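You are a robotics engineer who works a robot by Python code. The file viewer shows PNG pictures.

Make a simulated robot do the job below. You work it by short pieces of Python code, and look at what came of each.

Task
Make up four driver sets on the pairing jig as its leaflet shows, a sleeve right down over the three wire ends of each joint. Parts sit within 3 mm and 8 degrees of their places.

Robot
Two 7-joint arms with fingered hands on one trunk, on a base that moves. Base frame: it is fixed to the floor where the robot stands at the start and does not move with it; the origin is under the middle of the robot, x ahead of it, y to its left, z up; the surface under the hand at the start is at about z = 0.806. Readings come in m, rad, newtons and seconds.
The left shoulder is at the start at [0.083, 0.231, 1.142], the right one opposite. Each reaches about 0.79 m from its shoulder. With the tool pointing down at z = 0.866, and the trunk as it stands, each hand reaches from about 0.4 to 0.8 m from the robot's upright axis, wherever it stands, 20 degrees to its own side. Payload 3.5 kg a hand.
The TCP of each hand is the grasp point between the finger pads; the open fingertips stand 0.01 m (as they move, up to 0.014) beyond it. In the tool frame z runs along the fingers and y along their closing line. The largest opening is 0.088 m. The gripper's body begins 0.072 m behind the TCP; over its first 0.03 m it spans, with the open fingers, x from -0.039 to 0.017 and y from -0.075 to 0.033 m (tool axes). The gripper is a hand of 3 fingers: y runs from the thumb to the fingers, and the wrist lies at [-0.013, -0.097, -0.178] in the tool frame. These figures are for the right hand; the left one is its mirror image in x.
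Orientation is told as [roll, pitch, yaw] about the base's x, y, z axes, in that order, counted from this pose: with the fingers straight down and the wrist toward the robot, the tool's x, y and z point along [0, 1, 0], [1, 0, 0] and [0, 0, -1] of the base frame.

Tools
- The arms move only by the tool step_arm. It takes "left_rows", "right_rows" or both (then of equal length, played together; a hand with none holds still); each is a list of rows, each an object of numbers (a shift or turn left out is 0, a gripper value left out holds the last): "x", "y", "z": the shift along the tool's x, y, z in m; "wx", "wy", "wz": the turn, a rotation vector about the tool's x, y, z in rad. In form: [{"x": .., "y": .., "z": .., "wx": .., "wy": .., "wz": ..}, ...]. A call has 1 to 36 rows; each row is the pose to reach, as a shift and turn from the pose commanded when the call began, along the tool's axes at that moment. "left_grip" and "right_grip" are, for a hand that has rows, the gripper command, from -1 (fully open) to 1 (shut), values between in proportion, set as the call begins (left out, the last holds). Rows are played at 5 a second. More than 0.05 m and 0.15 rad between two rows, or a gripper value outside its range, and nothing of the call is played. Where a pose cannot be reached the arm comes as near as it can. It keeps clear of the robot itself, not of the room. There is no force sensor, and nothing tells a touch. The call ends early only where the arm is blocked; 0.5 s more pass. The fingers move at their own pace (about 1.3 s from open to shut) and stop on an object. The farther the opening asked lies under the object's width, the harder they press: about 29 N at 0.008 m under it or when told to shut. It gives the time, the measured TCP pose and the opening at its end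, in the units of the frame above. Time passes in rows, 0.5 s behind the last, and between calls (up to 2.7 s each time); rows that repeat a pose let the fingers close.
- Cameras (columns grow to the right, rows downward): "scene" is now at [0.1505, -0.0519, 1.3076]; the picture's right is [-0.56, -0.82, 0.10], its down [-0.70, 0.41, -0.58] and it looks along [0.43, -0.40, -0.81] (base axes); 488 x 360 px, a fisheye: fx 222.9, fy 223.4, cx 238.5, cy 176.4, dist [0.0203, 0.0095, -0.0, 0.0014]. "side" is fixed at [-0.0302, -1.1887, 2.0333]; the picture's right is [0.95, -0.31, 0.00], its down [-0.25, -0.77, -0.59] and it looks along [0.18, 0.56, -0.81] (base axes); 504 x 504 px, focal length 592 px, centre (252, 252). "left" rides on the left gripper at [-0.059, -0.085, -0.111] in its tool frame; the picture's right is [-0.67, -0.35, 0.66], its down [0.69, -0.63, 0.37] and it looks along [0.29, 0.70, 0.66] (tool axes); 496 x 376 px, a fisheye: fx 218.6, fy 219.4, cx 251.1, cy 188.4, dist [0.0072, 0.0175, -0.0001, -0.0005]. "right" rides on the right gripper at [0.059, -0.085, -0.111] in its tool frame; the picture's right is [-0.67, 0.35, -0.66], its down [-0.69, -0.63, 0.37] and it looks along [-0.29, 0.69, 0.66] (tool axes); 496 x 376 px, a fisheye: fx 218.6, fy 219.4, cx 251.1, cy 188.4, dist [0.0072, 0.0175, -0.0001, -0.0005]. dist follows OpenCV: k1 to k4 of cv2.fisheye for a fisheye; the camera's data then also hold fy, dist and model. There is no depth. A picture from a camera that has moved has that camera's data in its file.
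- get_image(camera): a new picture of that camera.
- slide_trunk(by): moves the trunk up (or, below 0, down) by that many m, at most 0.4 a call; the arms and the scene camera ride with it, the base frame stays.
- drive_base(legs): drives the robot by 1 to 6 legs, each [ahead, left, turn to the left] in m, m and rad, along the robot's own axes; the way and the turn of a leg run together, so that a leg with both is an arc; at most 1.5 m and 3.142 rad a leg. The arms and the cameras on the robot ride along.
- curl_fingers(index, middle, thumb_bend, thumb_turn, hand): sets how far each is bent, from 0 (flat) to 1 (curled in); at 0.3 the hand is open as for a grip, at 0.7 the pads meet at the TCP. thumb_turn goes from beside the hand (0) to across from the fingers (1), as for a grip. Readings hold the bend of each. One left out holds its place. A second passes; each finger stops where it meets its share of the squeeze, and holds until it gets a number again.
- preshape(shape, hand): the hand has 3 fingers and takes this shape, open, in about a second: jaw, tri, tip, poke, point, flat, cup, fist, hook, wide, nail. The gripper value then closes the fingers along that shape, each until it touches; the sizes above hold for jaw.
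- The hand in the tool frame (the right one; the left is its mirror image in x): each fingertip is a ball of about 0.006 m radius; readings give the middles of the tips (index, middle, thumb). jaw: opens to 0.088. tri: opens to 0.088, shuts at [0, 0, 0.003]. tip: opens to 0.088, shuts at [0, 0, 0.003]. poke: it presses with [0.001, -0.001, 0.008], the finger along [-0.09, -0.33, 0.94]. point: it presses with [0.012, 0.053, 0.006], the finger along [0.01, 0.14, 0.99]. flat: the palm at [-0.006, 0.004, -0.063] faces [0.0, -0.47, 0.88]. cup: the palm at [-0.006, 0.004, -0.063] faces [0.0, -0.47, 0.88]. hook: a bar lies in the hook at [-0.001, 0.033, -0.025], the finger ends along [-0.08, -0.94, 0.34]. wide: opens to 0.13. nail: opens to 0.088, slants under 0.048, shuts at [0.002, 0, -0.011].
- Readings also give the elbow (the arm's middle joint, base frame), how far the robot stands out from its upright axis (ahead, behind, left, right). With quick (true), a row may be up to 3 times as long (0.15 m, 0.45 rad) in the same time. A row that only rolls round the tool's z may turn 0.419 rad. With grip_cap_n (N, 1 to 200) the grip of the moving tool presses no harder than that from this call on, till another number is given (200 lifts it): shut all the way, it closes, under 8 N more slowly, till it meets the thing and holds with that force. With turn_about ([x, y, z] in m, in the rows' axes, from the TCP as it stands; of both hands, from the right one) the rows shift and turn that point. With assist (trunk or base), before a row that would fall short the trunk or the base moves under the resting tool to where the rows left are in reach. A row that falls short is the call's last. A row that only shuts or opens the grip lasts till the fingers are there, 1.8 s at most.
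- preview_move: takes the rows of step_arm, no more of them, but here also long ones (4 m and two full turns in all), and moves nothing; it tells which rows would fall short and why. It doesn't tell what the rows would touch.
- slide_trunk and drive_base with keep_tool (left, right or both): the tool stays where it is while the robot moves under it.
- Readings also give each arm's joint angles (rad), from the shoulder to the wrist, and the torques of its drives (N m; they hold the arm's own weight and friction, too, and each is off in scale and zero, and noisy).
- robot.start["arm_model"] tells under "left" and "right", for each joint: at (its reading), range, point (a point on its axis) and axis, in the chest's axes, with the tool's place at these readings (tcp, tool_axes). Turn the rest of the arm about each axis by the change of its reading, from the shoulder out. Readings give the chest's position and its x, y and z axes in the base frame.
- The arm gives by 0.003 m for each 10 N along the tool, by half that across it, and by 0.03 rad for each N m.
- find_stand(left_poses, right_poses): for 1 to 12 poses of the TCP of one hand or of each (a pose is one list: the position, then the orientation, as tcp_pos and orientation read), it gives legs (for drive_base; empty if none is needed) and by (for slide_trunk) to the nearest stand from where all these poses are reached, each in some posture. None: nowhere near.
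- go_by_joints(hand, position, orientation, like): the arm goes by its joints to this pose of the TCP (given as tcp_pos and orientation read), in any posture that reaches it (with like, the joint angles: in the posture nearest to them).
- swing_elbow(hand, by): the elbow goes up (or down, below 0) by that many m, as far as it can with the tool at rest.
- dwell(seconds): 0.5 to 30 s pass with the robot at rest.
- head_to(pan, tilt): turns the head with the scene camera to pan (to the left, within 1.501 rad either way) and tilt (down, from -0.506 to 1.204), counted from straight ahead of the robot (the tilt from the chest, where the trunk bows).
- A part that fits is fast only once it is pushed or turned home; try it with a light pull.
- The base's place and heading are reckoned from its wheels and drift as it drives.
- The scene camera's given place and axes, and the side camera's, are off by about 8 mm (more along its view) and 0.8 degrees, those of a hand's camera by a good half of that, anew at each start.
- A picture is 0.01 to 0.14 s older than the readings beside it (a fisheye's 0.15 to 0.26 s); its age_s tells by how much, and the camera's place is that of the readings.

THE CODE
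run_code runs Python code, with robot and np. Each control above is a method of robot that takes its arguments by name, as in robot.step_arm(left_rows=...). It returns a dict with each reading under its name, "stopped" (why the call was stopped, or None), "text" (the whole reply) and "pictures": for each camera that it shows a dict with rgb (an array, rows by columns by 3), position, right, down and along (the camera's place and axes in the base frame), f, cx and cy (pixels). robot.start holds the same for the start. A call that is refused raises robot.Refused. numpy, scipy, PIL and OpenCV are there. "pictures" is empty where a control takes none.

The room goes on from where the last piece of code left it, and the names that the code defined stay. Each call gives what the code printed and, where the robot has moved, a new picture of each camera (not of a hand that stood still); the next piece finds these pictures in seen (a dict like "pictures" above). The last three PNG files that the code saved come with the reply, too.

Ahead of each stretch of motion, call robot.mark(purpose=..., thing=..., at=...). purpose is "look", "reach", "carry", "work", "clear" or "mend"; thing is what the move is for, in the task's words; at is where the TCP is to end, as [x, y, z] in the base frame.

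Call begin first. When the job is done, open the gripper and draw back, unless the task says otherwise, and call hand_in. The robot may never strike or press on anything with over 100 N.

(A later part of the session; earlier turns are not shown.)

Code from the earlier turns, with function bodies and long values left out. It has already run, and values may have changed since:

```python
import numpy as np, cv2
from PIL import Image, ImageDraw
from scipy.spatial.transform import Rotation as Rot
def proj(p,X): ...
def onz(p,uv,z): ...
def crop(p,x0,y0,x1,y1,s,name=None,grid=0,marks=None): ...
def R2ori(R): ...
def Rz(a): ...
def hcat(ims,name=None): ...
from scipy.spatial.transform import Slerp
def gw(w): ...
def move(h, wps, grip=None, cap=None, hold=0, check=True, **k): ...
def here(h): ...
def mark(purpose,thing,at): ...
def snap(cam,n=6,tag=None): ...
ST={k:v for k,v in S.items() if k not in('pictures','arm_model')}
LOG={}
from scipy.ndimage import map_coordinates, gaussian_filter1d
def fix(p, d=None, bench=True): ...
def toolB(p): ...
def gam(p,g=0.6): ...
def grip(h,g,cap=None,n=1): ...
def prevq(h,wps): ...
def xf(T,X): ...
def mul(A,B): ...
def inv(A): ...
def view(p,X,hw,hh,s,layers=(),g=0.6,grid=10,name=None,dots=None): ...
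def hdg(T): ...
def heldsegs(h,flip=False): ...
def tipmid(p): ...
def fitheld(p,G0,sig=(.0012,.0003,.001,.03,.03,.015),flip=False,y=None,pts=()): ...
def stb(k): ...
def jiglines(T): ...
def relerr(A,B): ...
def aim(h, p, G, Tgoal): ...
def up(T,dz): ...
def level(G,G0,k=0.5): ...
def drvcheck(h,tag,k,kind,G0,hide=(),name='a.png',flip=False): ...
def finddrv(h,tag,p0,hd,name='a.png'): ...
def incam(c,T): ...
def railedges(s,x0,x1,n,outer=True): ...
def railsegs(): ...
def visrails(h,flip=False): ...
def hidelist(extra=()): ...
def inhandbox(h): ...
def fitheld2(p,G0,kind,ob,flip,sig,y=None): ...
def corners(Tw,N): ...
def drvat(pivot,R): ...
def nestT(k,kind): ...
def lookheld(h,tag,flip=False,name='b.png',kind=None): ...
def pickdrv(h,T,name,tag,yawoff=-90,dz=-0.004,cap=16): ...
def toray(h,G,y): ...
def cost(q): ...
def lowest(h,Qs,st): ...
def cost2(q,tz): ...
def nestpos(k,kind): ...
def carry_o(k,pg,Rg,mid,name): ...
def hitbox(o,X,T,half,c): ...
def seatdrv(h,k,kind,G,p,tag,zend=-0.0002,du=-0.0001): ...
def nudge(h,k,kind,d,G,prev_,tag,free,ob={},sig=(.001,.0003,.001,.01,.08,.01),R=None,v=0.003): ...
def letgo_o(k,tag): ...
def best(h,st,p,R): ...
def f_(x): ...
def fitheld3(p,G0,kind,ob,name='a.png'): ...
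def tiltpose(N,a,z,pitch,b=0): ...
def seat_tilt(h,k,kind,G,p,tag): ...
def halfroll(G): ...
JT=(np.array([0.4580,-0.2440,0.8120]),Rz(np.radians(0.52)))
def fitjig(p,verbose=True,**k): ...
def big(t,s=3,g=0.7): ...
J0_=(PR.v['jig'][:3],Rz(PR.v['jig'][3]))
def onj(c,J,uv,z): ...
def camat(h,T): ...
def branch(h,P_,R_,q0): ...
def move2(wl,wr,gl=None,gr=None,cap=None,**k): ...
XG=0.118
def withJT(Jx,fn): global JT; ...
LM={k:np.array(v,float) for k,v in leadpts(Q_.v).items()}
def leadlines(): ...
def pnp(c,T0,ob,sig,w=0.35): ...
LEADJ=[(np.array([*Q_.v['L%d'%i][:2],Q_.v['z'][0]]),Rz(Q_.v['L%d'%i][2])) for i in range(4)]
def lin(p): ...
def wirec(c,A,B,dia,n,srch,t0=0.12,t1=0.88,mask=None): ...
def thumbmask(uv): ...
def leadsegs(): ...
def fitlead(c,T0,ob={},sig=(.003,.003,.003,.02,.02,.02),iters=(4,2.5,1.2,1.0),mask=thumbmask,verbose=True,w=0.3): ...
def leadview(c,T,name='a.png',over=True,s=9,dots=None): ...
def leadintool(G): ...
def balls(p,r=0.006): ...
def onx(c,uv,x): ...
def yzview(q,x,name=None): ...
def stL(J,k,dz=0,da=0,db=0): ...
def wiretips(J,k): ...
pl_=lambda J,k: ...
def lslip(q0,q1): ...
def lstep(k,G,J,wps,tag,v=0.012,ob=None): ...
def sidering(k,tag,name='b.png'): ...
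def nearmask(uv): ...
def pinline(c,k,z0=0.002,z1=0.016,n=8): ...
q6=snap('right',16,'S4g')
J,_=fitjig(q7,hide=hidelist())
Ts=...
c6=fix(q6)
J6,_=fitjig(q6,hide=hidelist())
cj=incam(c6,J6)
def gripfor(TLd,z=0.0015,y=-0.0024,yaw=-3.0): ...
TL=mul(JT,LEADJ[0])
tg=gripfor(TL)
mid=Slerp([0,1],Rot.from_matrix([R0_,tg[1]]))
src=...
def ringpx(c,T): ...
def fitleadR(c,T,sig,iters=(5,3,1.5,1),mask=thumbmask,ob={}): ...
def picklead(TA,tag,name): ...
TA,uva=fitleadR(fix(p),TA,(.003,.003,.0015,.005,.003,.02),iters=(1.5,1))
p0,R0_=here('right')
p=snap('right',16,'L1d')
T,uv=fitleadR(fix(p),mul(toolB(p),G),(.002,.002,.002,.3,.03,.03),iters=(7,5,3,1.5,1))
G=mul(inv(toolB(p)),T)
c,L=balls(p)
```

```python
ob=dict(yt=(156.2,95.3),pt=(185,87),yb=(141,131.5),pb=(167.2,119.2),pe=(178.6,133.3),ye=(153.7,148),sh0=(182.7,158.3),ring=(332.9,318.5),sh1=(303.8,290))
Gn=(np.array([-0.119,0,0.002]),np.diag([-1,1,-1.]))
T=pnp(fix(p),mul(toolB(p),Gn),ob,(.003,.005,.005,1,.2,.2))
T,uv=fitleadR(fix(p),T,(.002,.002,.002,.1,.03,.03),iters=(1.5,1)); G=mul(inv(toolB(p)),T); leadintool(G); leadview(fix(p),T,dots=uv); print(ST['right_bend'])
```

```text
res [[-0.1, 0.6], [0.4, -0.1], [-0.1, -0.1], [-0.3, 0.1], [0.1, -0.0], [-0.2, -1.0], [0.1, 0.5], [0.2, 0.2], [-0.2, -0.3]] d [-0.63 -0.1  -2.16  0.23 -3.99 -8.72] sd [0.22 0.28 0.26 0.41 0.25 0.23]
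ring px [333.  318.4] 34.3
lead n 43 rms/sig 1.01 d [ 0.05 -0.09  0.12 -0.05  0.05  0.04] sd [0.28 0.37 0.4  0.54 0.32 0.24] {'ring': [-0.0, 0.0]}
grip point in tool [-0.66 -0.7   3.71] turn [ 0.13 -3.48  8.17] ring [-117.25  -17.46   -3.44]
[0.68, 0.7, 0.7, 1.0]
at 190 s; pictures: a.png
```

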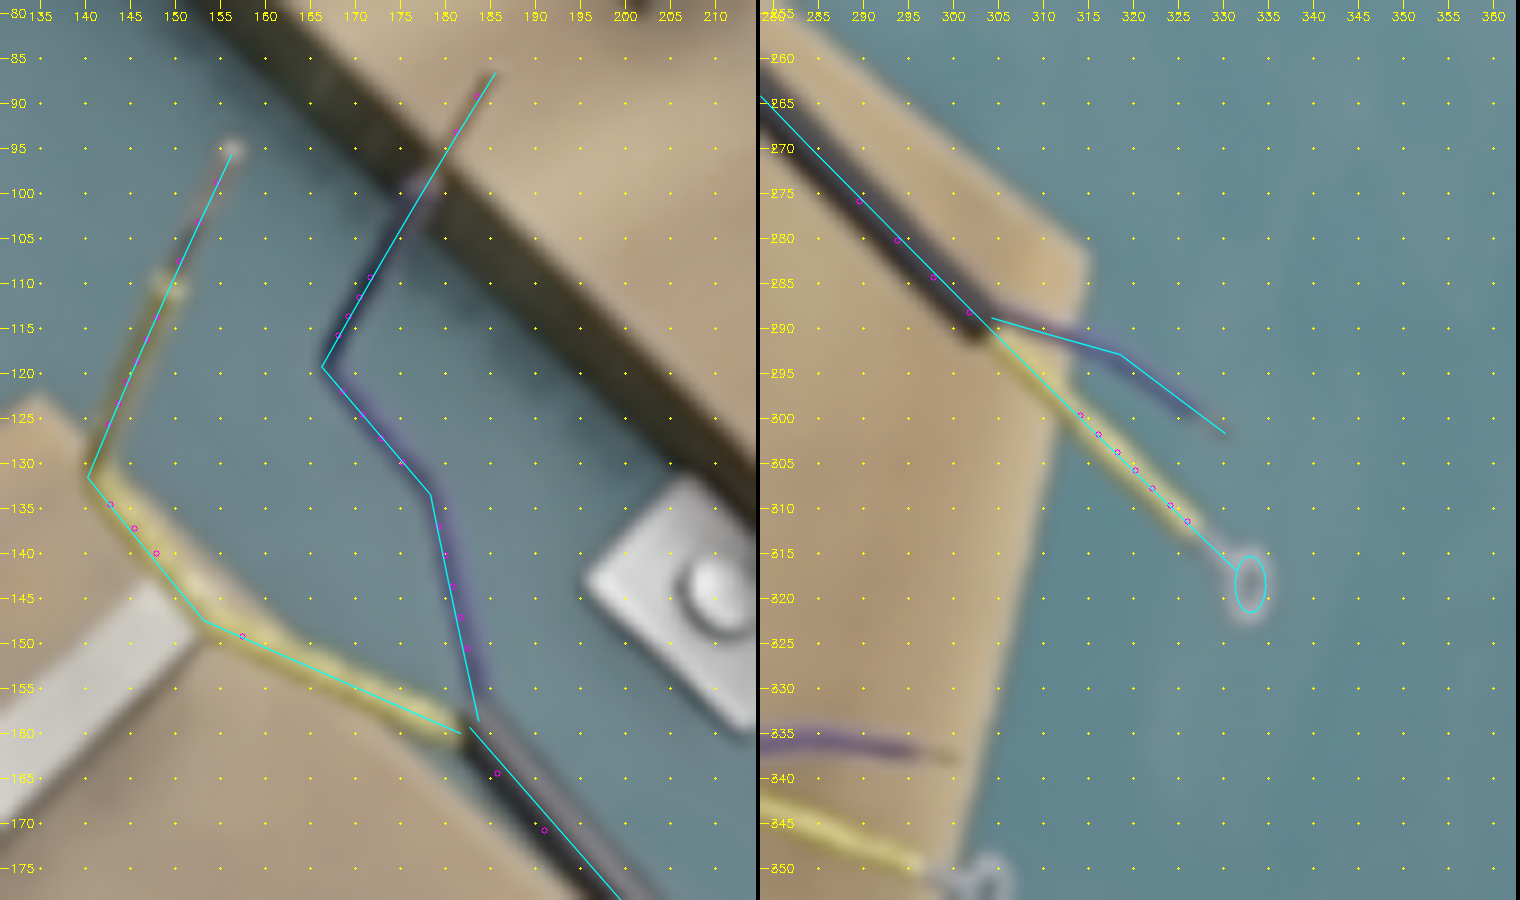

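```python
g0=xf(T,(-XG,0,0)); Tgoal=(g0+[0,0,0.034]-JT[1]@np.array([-XG,0,0]),JT[1]); tg=mul(Tgoal,inv(G)); print(tg[0],np.degrees(R2ori(tg[1])))
tS=mul(stL(JT,1,0.05,0.002),inv(G)); print(prevq('right',[tg,(tg[0]+[0,0.2,0.008],tg[1]),tS,mul(stL(JT,1),inv(G))]),branch('right',tS[0],tS[1],np.array([1.6,0.1,-1.5,0.9,-0.8,0.9,2.5])))
move('right',[tg],v=0.02,w=0.06)
p=snap('right',16,'L1e'); T,uv=fitleadR(fix(p),mul(toolB(p),G),(.002,.002,.002,.1,.03,.03),iters=(5,3,1.5,1)); G1=mul(inv(toolB(p)),T); leadintool(G1); leadview(fix(p),T,dots=uv); print(ST['right_fingertips'],ST['right_bend'])
```

```text
[ 0.47338926 -0.53591176  0.87725126] [ 3.4548475  -0.37713412 98.68439161]
(20, 20, 'every row is in reach') (array([ 1.7 ,  0.01, -1.33,  0.67, -1.41,  1.25,  1.84]), np.float64(0.41))
right bench [ 0.4733 -0.5361  0.8762] rpy [ 3.3 -0.6 98.6] open 0.0003 q [1.11, 0.91, -0.69, 1.21, -1.93, 1.94, 1.18] elb [ 0.23 -0.7   1.04]
ring px [332.7 318.9] 37.4
lead n 35 rms/sig 0.84 d [-0.19  1.01 -1.18  0.37  0.66  0.5 ] sd [0.65 0.47 0.67 1.25 0.58 0.43] {'ring': [0.2, -0.1]}
grip point in tool [1.77 1.31 6.84] turn [ 5.02 -5.58 10.23] ring [-113.8   -19.1    -5.47]
[[0.0037, 0.0068, 0.0033], [-0.0093, 0.0059, 0.0041], [0.0004, -0.0043, 0.0027]] [0.68, 0.69, 0.7, 1.0]
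at 191 s; pictures: scene, right, side, a.png
```

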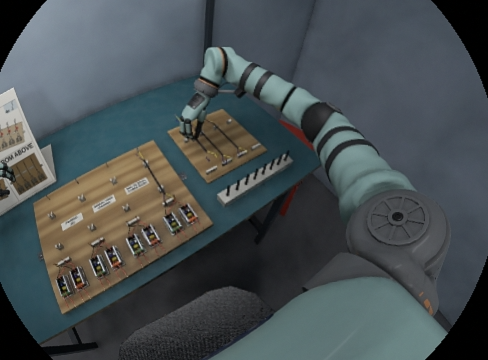

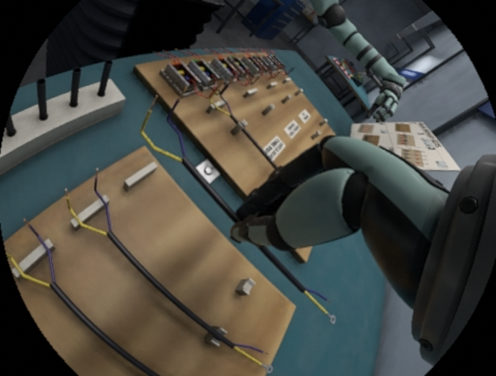

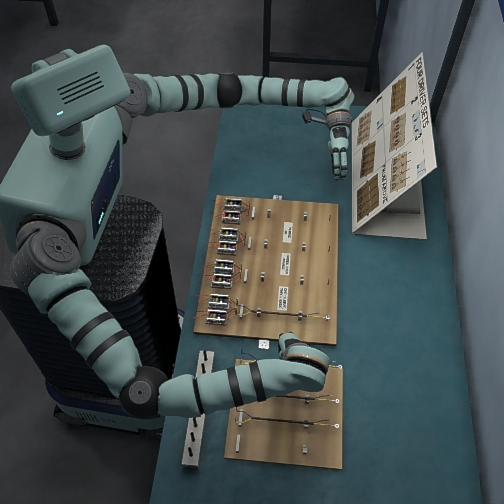

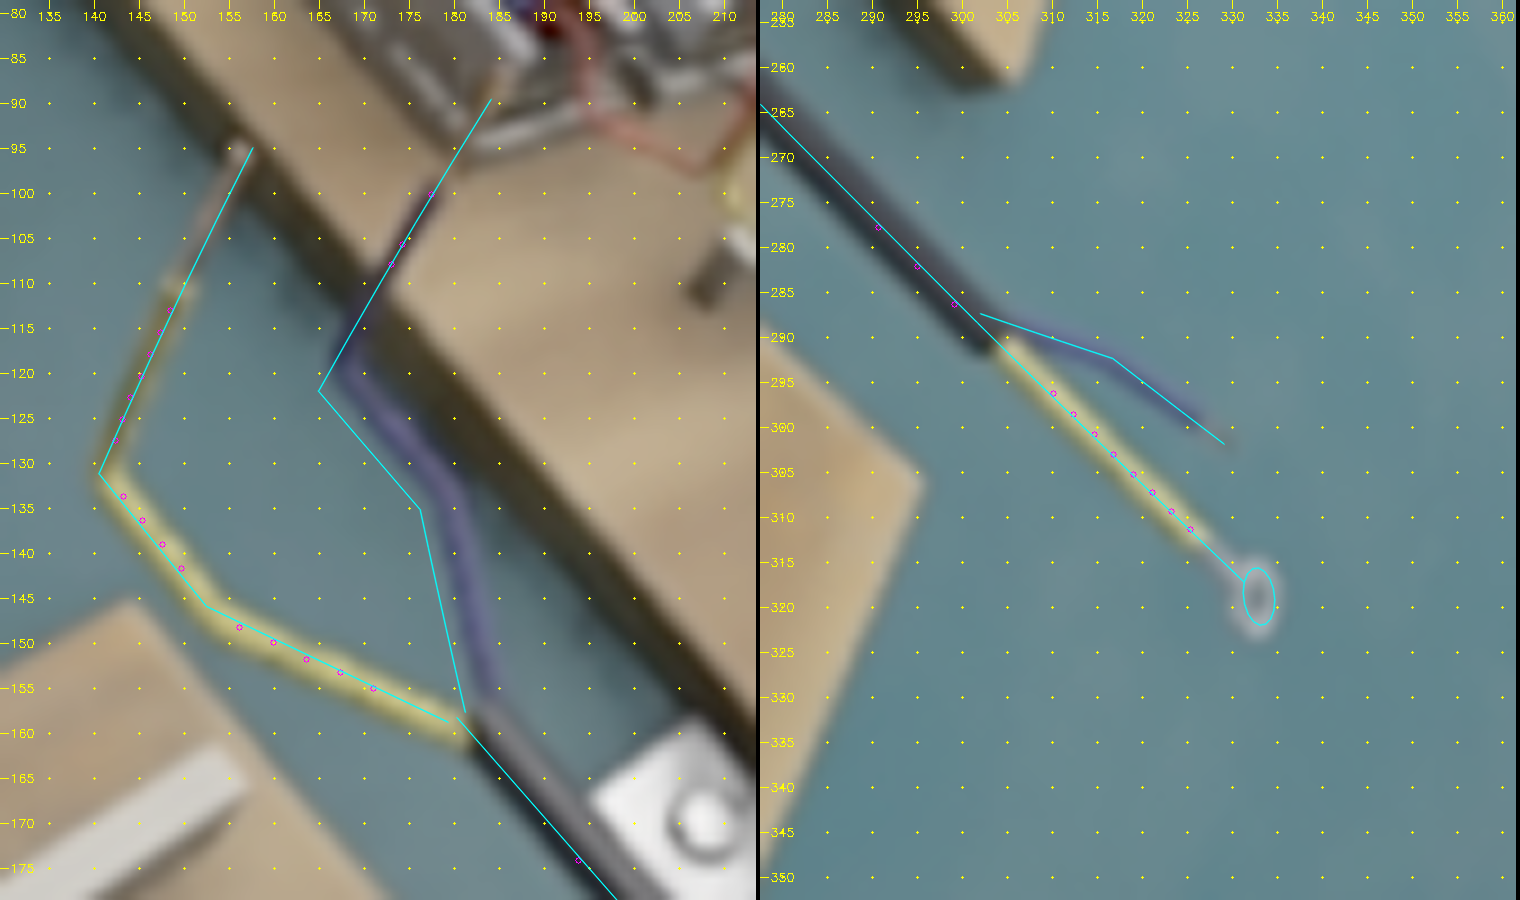

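```python
ob=dict(yt=(156.3,95.4),yb=(141.2,131.5),pb=(167.7,119.2),pe=(179.2,133.3),sh0=(183,158.3),ring=(332.7,318.9),sh1=(303.5,290.3))
T=pnp(fix(p),mul(toolB(p),G),ob,(.0005,.0005,.0005,.01,.005,.005)); G=mul(inv(toolB(p)),T); leadintool(G)
tS=mul(stL(JT,1,0.046,0.002),inv(G)); p0,R0_=here('right')
mark('carry','lead to station 1',tS[0])
move('right',[(p0+[-0.004,0.08,0.012],tS[1]),(tS[0]+[0.003,-0.08,0.018],tS[1]),tS],v=0.035)
p=snap('right',16,'S1a'); T=mul(toolB(p),G); leadview(fix(p),T); Image.fromarray(big('S1a')).save('b.png'); print(ST['right_fingertips'],ST['right_bend'])
J,_=fitjig(p,hide=hidelist()); print(relerr(T,stL(J,1)))
```

```text
res [[0.3, 0.2], [-0.2, -0.3], [-0.6, -0.2], [-0.1, -0.2], [0.2, 0.6], [0.0, 0.1], [0.1, -0.2]] d [-0.02  0.21 -0.13  0.58 -0.05 -0.43] sd [0.19 0.2  0.21 0.38 0.18 0.17]
grip point in tool [-0.68 -0.49  3.84] turn [-0.46 -3.57  8.59] ring [-117.13  -18.13   -3.41]
right bench [ 0.4458 -0.0937  0.874 ] rpy [ 3.8  0.4 99. ] open 0.0003 q [1.52, -0.06, -0.85, 0.73, -2.08, 1.5, 1.84] elb [ 0.29 -0.4   1.05]
[[0.0054, 0.007, 0.0028], [-0.0087, 0.0039, 0.0015], [-0.0001, -0.001, 0.0015]] [0.7, 0.71, 0.7, 1.0]
jig n 227 mad 0.43 d [-2.82 -0.52 -0.46 -0.03 -0.46 -0.26] sd [0.05 0.06 0.13 0.08 0.07 0.03]
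[ 3.72  1.25 42.77 -0.15  0.59  0.17]
at 195 s; pictures: scene, right, side, a.png, b.png
```

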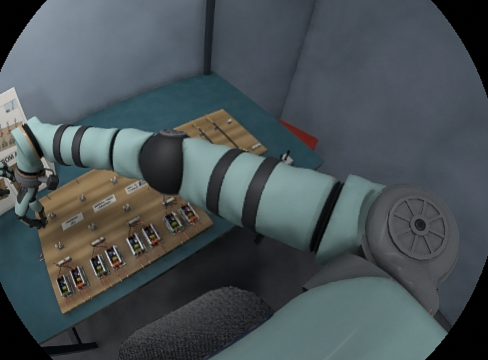

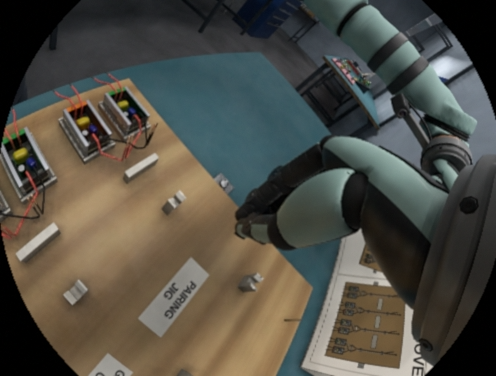

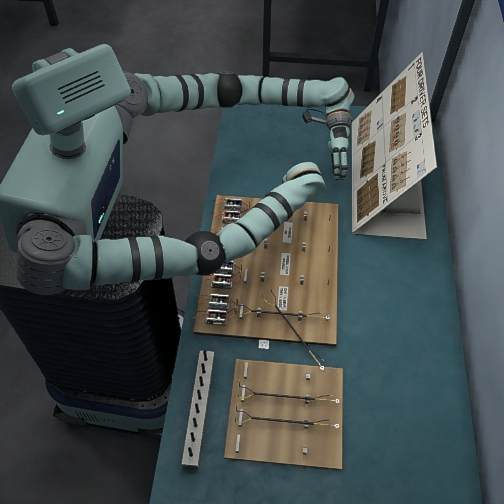

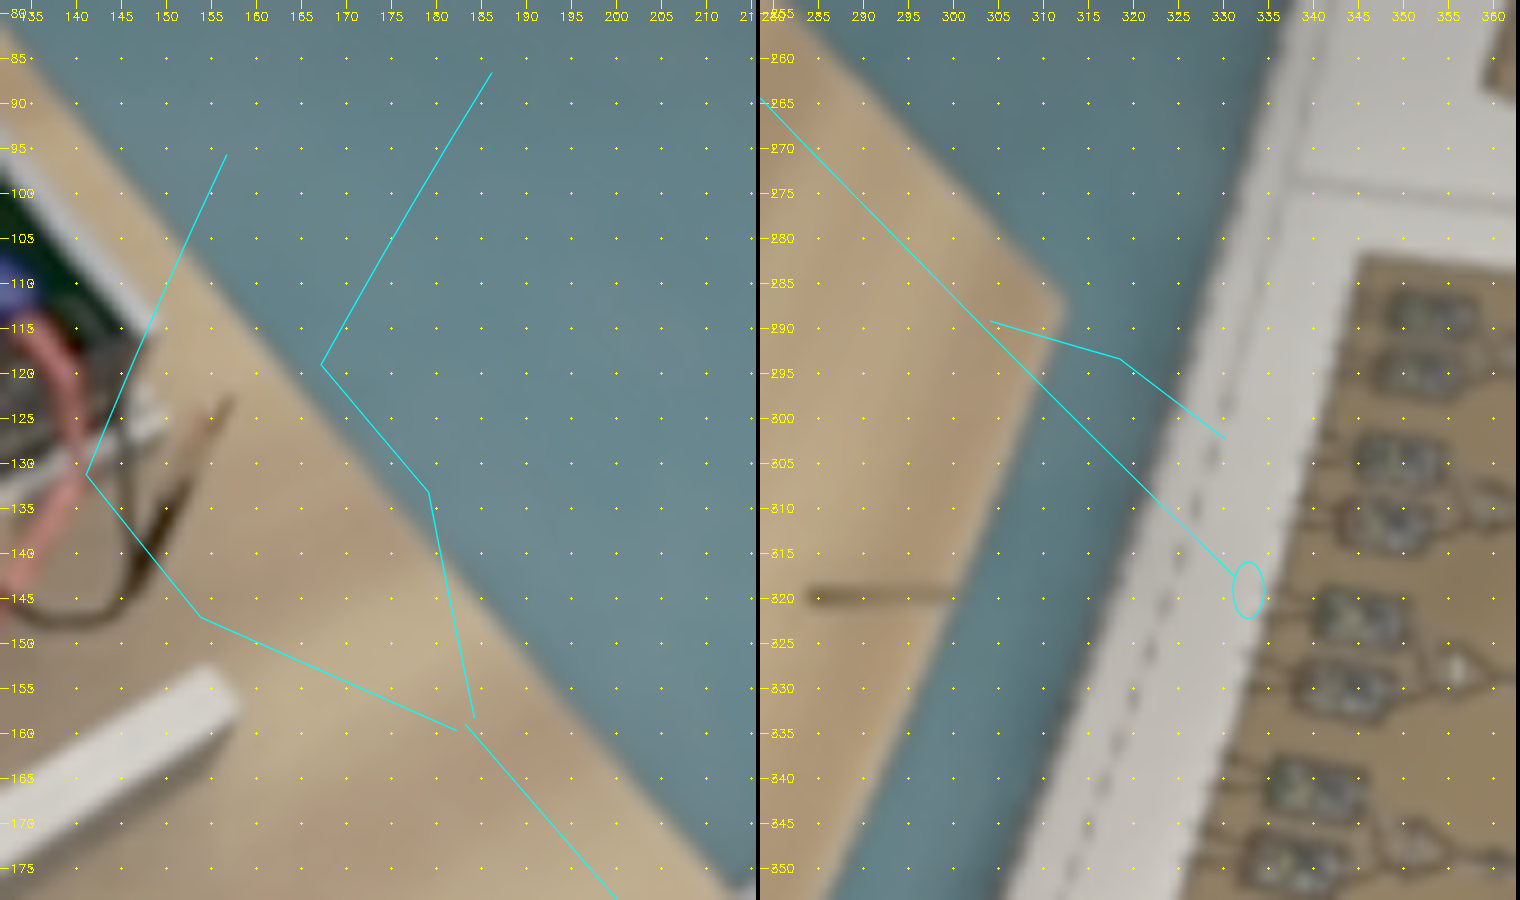

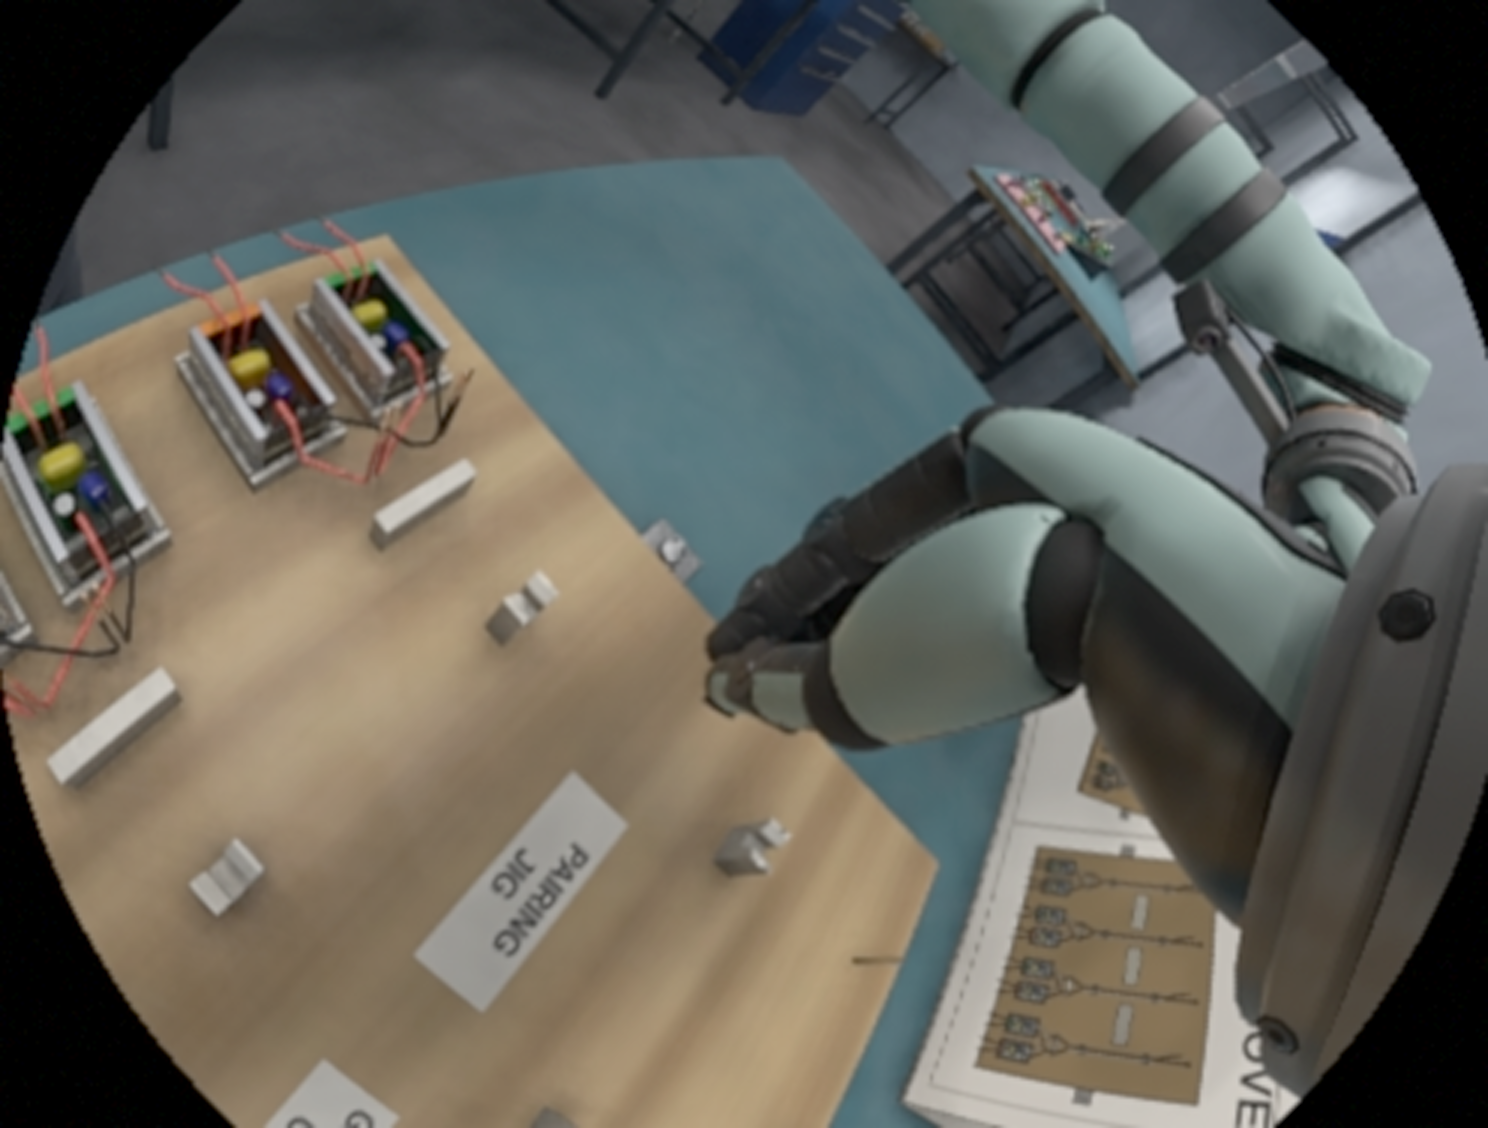

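```python
sdd=snap('side',24,'sd_drop'); Image.fromarray(crop(gam(sdd,0.9),225,275,350,390,11,grid=5)).save('a.png')
pld=snap('left',24,'Lobs_drop'); Image.fromarray(big('Lobs_drop')).save('b.png'); Image.fromarray(crop(gam(pld,0.8),290,70,410,170,11,grid=5)).save('c.png')
```

```text
at 195 s; pictures: a.png, b.png, c.png
```

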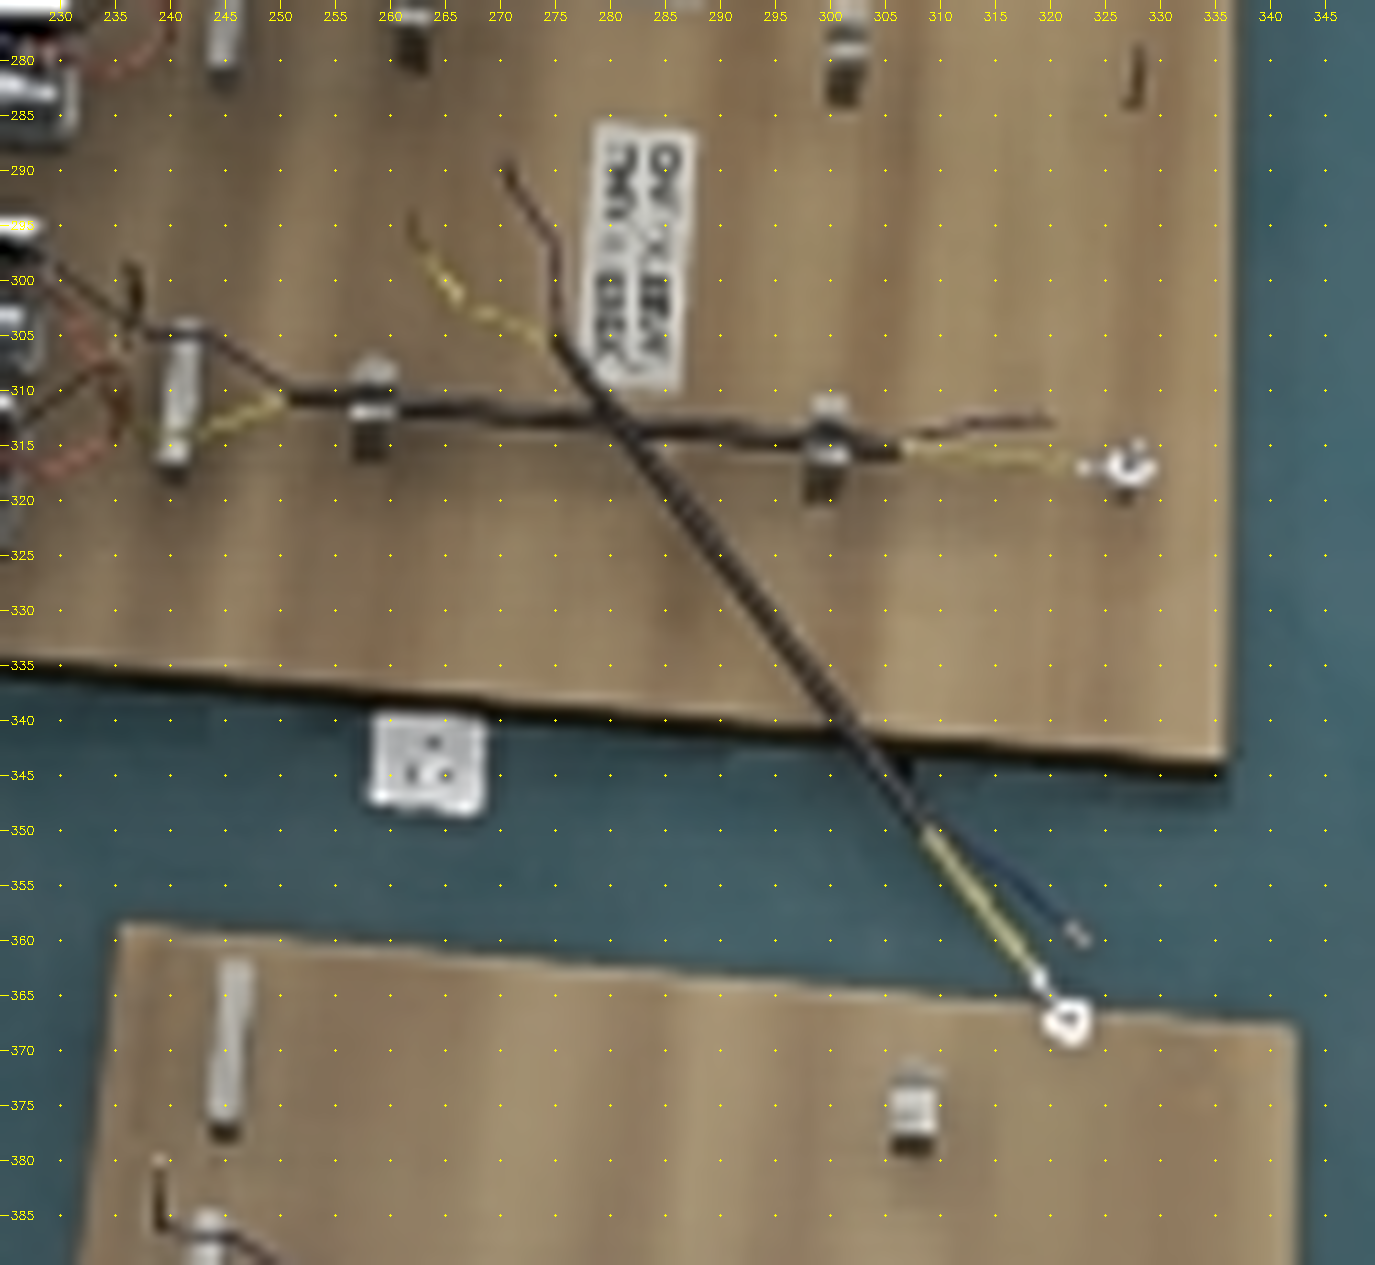

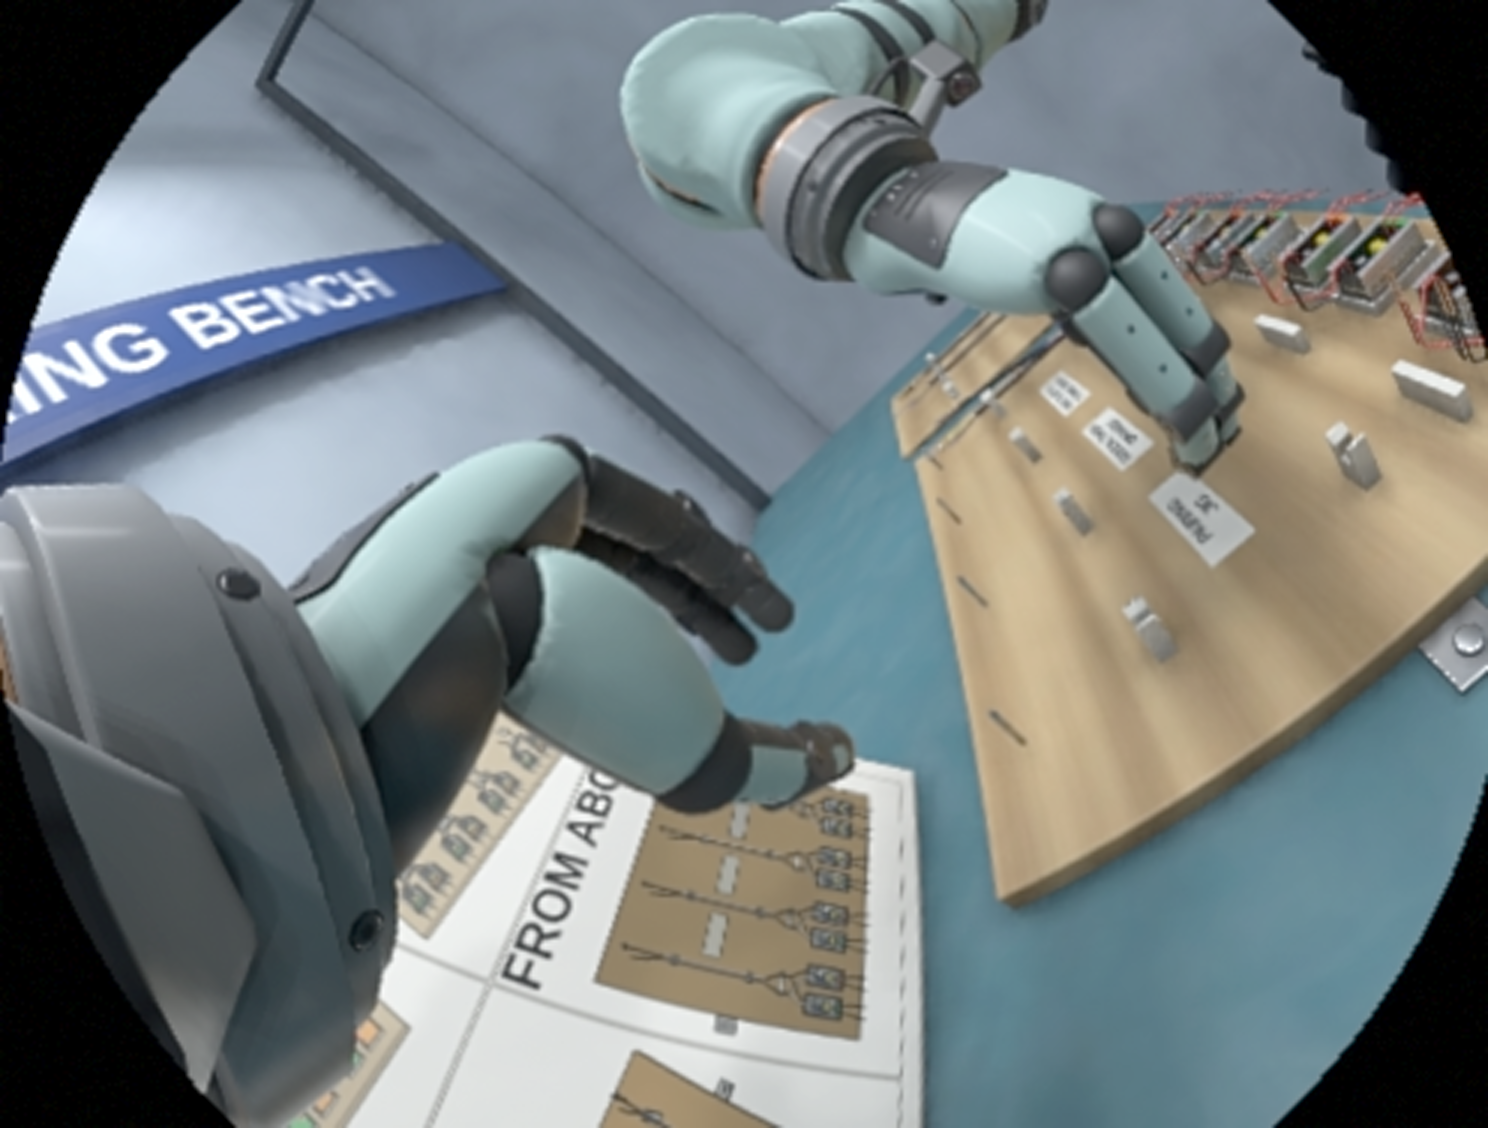

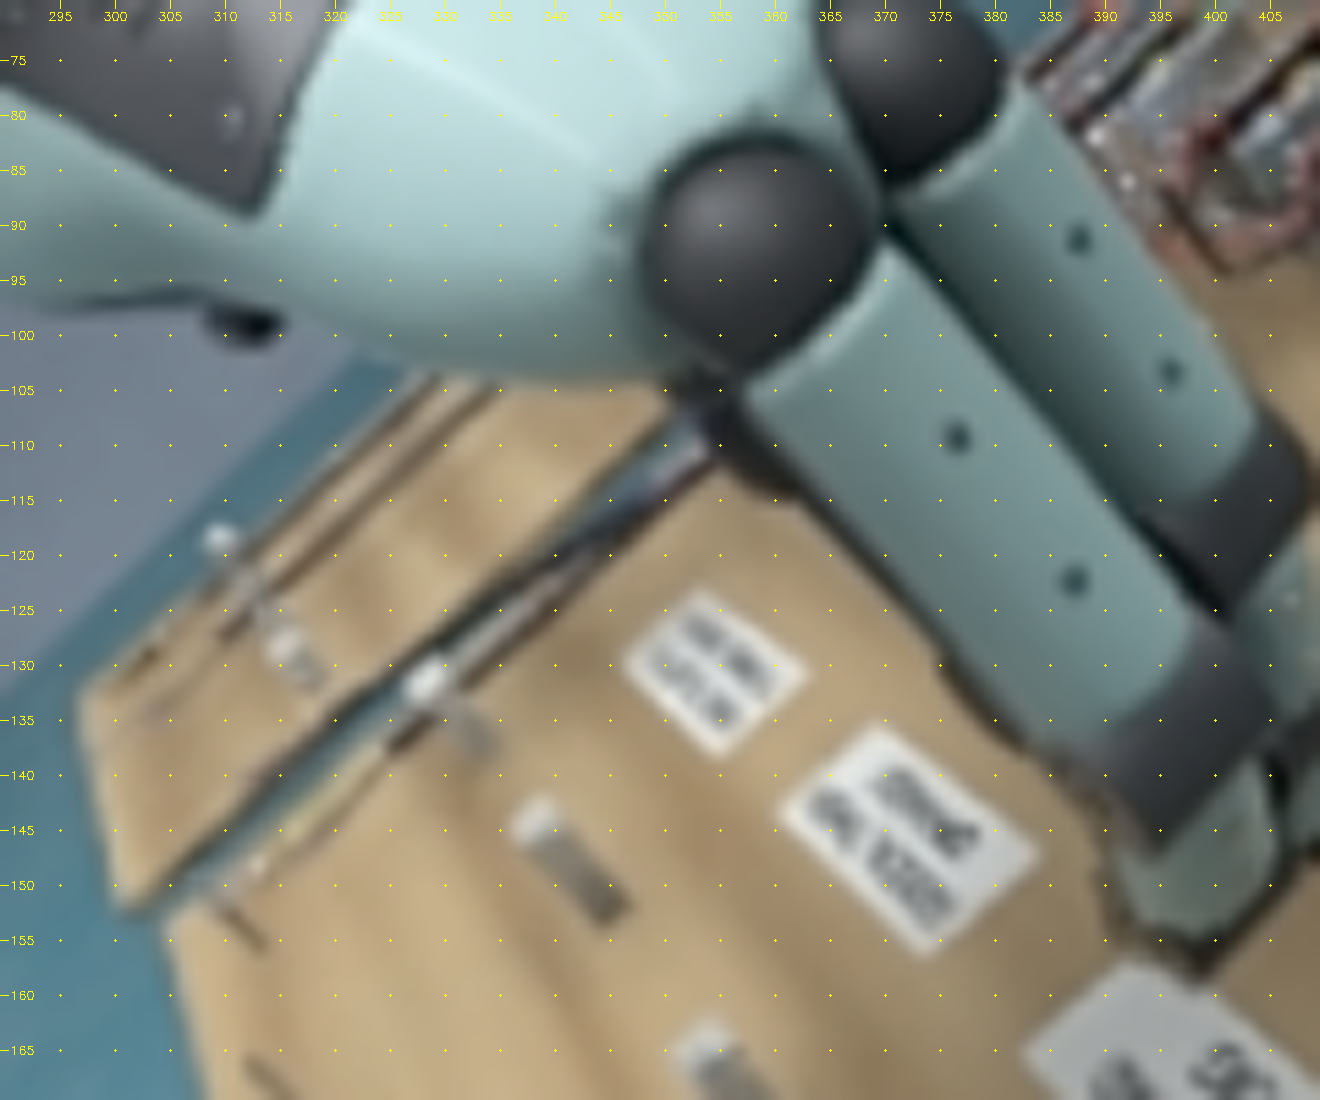

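```python
csd=incam(fix(sdd),J0_)
ob=dict(ring=(321.6,367.3),sh1=(308.7,350),sh0=(275.2,305.5),pe=(275,296.8),ye=(266.4,301.7),tail=(322.7,359.7))
r0=onz(csd,np.array(ob['ring']),-0.005); s0=onz(csd,np.array(ob['sh0']),0.021); ax=(r0-s0)/np.linalg.norm(r0-s0); print(r0,s0,np.linalg.norm(r0-s0))
Y=np.cross([0,0,1.],ax); Y/=np.linalg.norm(Y); TDj=(r0,np.stack([ax,Y,np.cross(ax,Y)],1)); print(hdg(TDj),np.degrees(np.arcsin(ax[2])),{k:(proj(csd,xf(TDj,LM[k]))-u).round(1).tolist() for k,u in ob.items()},proj(csd,xf(TDj,[LM['pb'],LM['pt'],LM['yb'],LM['yt']])).round(1))
for x in(0.105,0.118,0.13): print(x,(xf(TDj,(-x,0,0))*1e3).round(1))
def gripfor(TLd,z=-0.0005,y=-0.001,yaw=-1.0,xg=None,level=True):
    xg=XG if xg is None else xg
    Gw=Rot.from_rotvec([0,0,np.radians(yaw)]).as_matrix()@np.diag([-1,1,-1.])
    ax=TLd[1][:,0].copy()
    if level: ax[2]=0
    ax/=np.linalg.norm(ax); Y=np.cross([0,0,1.],ax); Y/=np.linalg.norm(Y); R=np.stack([ax,Y,np.cross(ax,Y)],1)@Gw.T
    return xf(TLd,(-xg,0,0))-R@np.array([-0.001,y,z]),R
tg=gripfor(TDj,level=False)
for nm,X in dict(idx=(0.005,0.013,0.003),mid=(-0.009,0.013,0.003),idxDIP=(0.006,0.027,-0.008),idxPIP=(0.008,0.04,-0.03),th=(0,-0.014,0.003)).items(): print(nm,(xf(tg,X)*1e3).round(1))
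# fork geometry from the hand views
cA=incam(fix(LOG['S1a']),J); Image.fromarray(hcat([crop(gam(LOG['S1a'],0.7),230,262,275,302,14,grid=5),crop(gam(LOG['S1a'],0.7),152,180,197,220,14,grid=5)])).save('a.png')
# finger links seen from the left camera
cl_=fix(pld); Tt=here('right'); ct=incam(cl_,Tt); print(ct['position'])
```

```text
[ 0.09836979 -0.26823951 -0.005     ] [-0.01569588 -0.1345744   0.021     ] 0.17763258742987392
-49.52358295082062 -8.416594228950041 {'ring': [0.0, 0.0], 'sh1': [-0.0, 0.1], 'sh0': [-0.2, -0.3], 'pe': [-0.2, 0.2], 'ye': [0.2, 0.3], 'tail': [0.0, 1.0]} [[271.4 292.5]
 [272.9 286.7]
 [263.2 297.4]
 [264.6 291.8]]
0.105 [  30.9 -189.2   10.4]
0.118 [  22.6 -179.4   12.3]
0.13 [  14.9 -170.4   14. ]
idx [  29.3 -165.6    9.7]
mid [  38.1 -176.3    7.6]
idxDIP [  40.5 -157.1   20.6]
idxPIP [  51.4 -149.8   42.7]
th [  11.6 -186.6    9. ]
[-0.06130471  0.17485178 -0.11534105]
at 195 s; pictures: a.png
```

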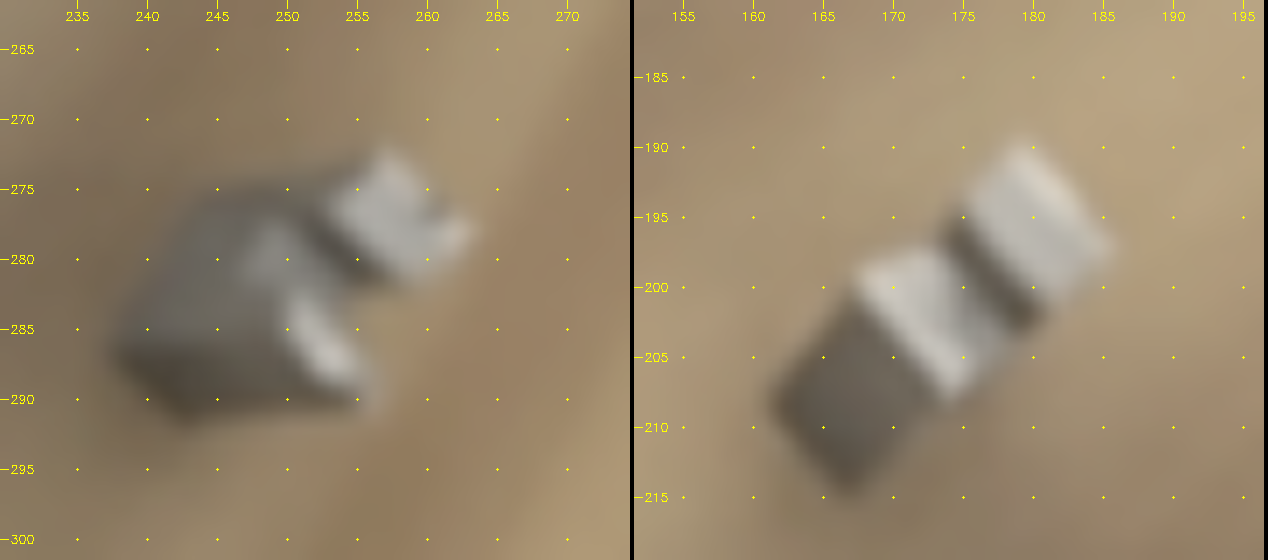

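```python
XG=0.112
TD=mul(JT,TDj); tg=gripfor(TD,level=False); print(tg[0],np.degrees(R2ori(tg[1])))
p0,R0_=here('right'); mid=Slerp([0,1],Rot.from_matrix([R0_,tg[1]]))
wps=[(p0+[0.005,-0.06,0.025],mid(0.15).as_matrix()),(tg[0]+[-0.005,0.05,0.075],mid(0.9).as_matrix()),(tg[0]+[0,0,0.035],tg[1])]
print(prevq('right',wps+[tg]))
mark('mend','fallen lead',tg[0]+[0,0,0.035])
move('right',wps,grip=gw(0.016),w=0.14)
p=snap('right',16,'D1a'); J,_=fitjig(p,hide=hidelist()); TD=mul(J,TDj); leadview(fix(p),TD); Image.fromarray(big('D1a')).save('b.png')
```

```text
[ 0.48620043 -0.42625796  0.82304257] [ 8.4153307   0.14636227 40.00718492]
(14, 14, 'every row is in reach')
right bench [ 0.4882 -0.4252  0.8594] rpy [ 8.3  0.2 40.3] open 0.0167 q [0.93, 0.8, -0.62, 1.68, -2.33, 1.37, 2.82] elb [ 0.21 -0.68  0.98]
jig n 231 mad 0.16 d [ 0.27  2.71  2.97 -0.3  -0.07 -0.1 ] sd [0.06 0.08 0.23 0.04 0.08 0.04]
at 199 s; pictures: scene, right, side, a.png, b.png
```

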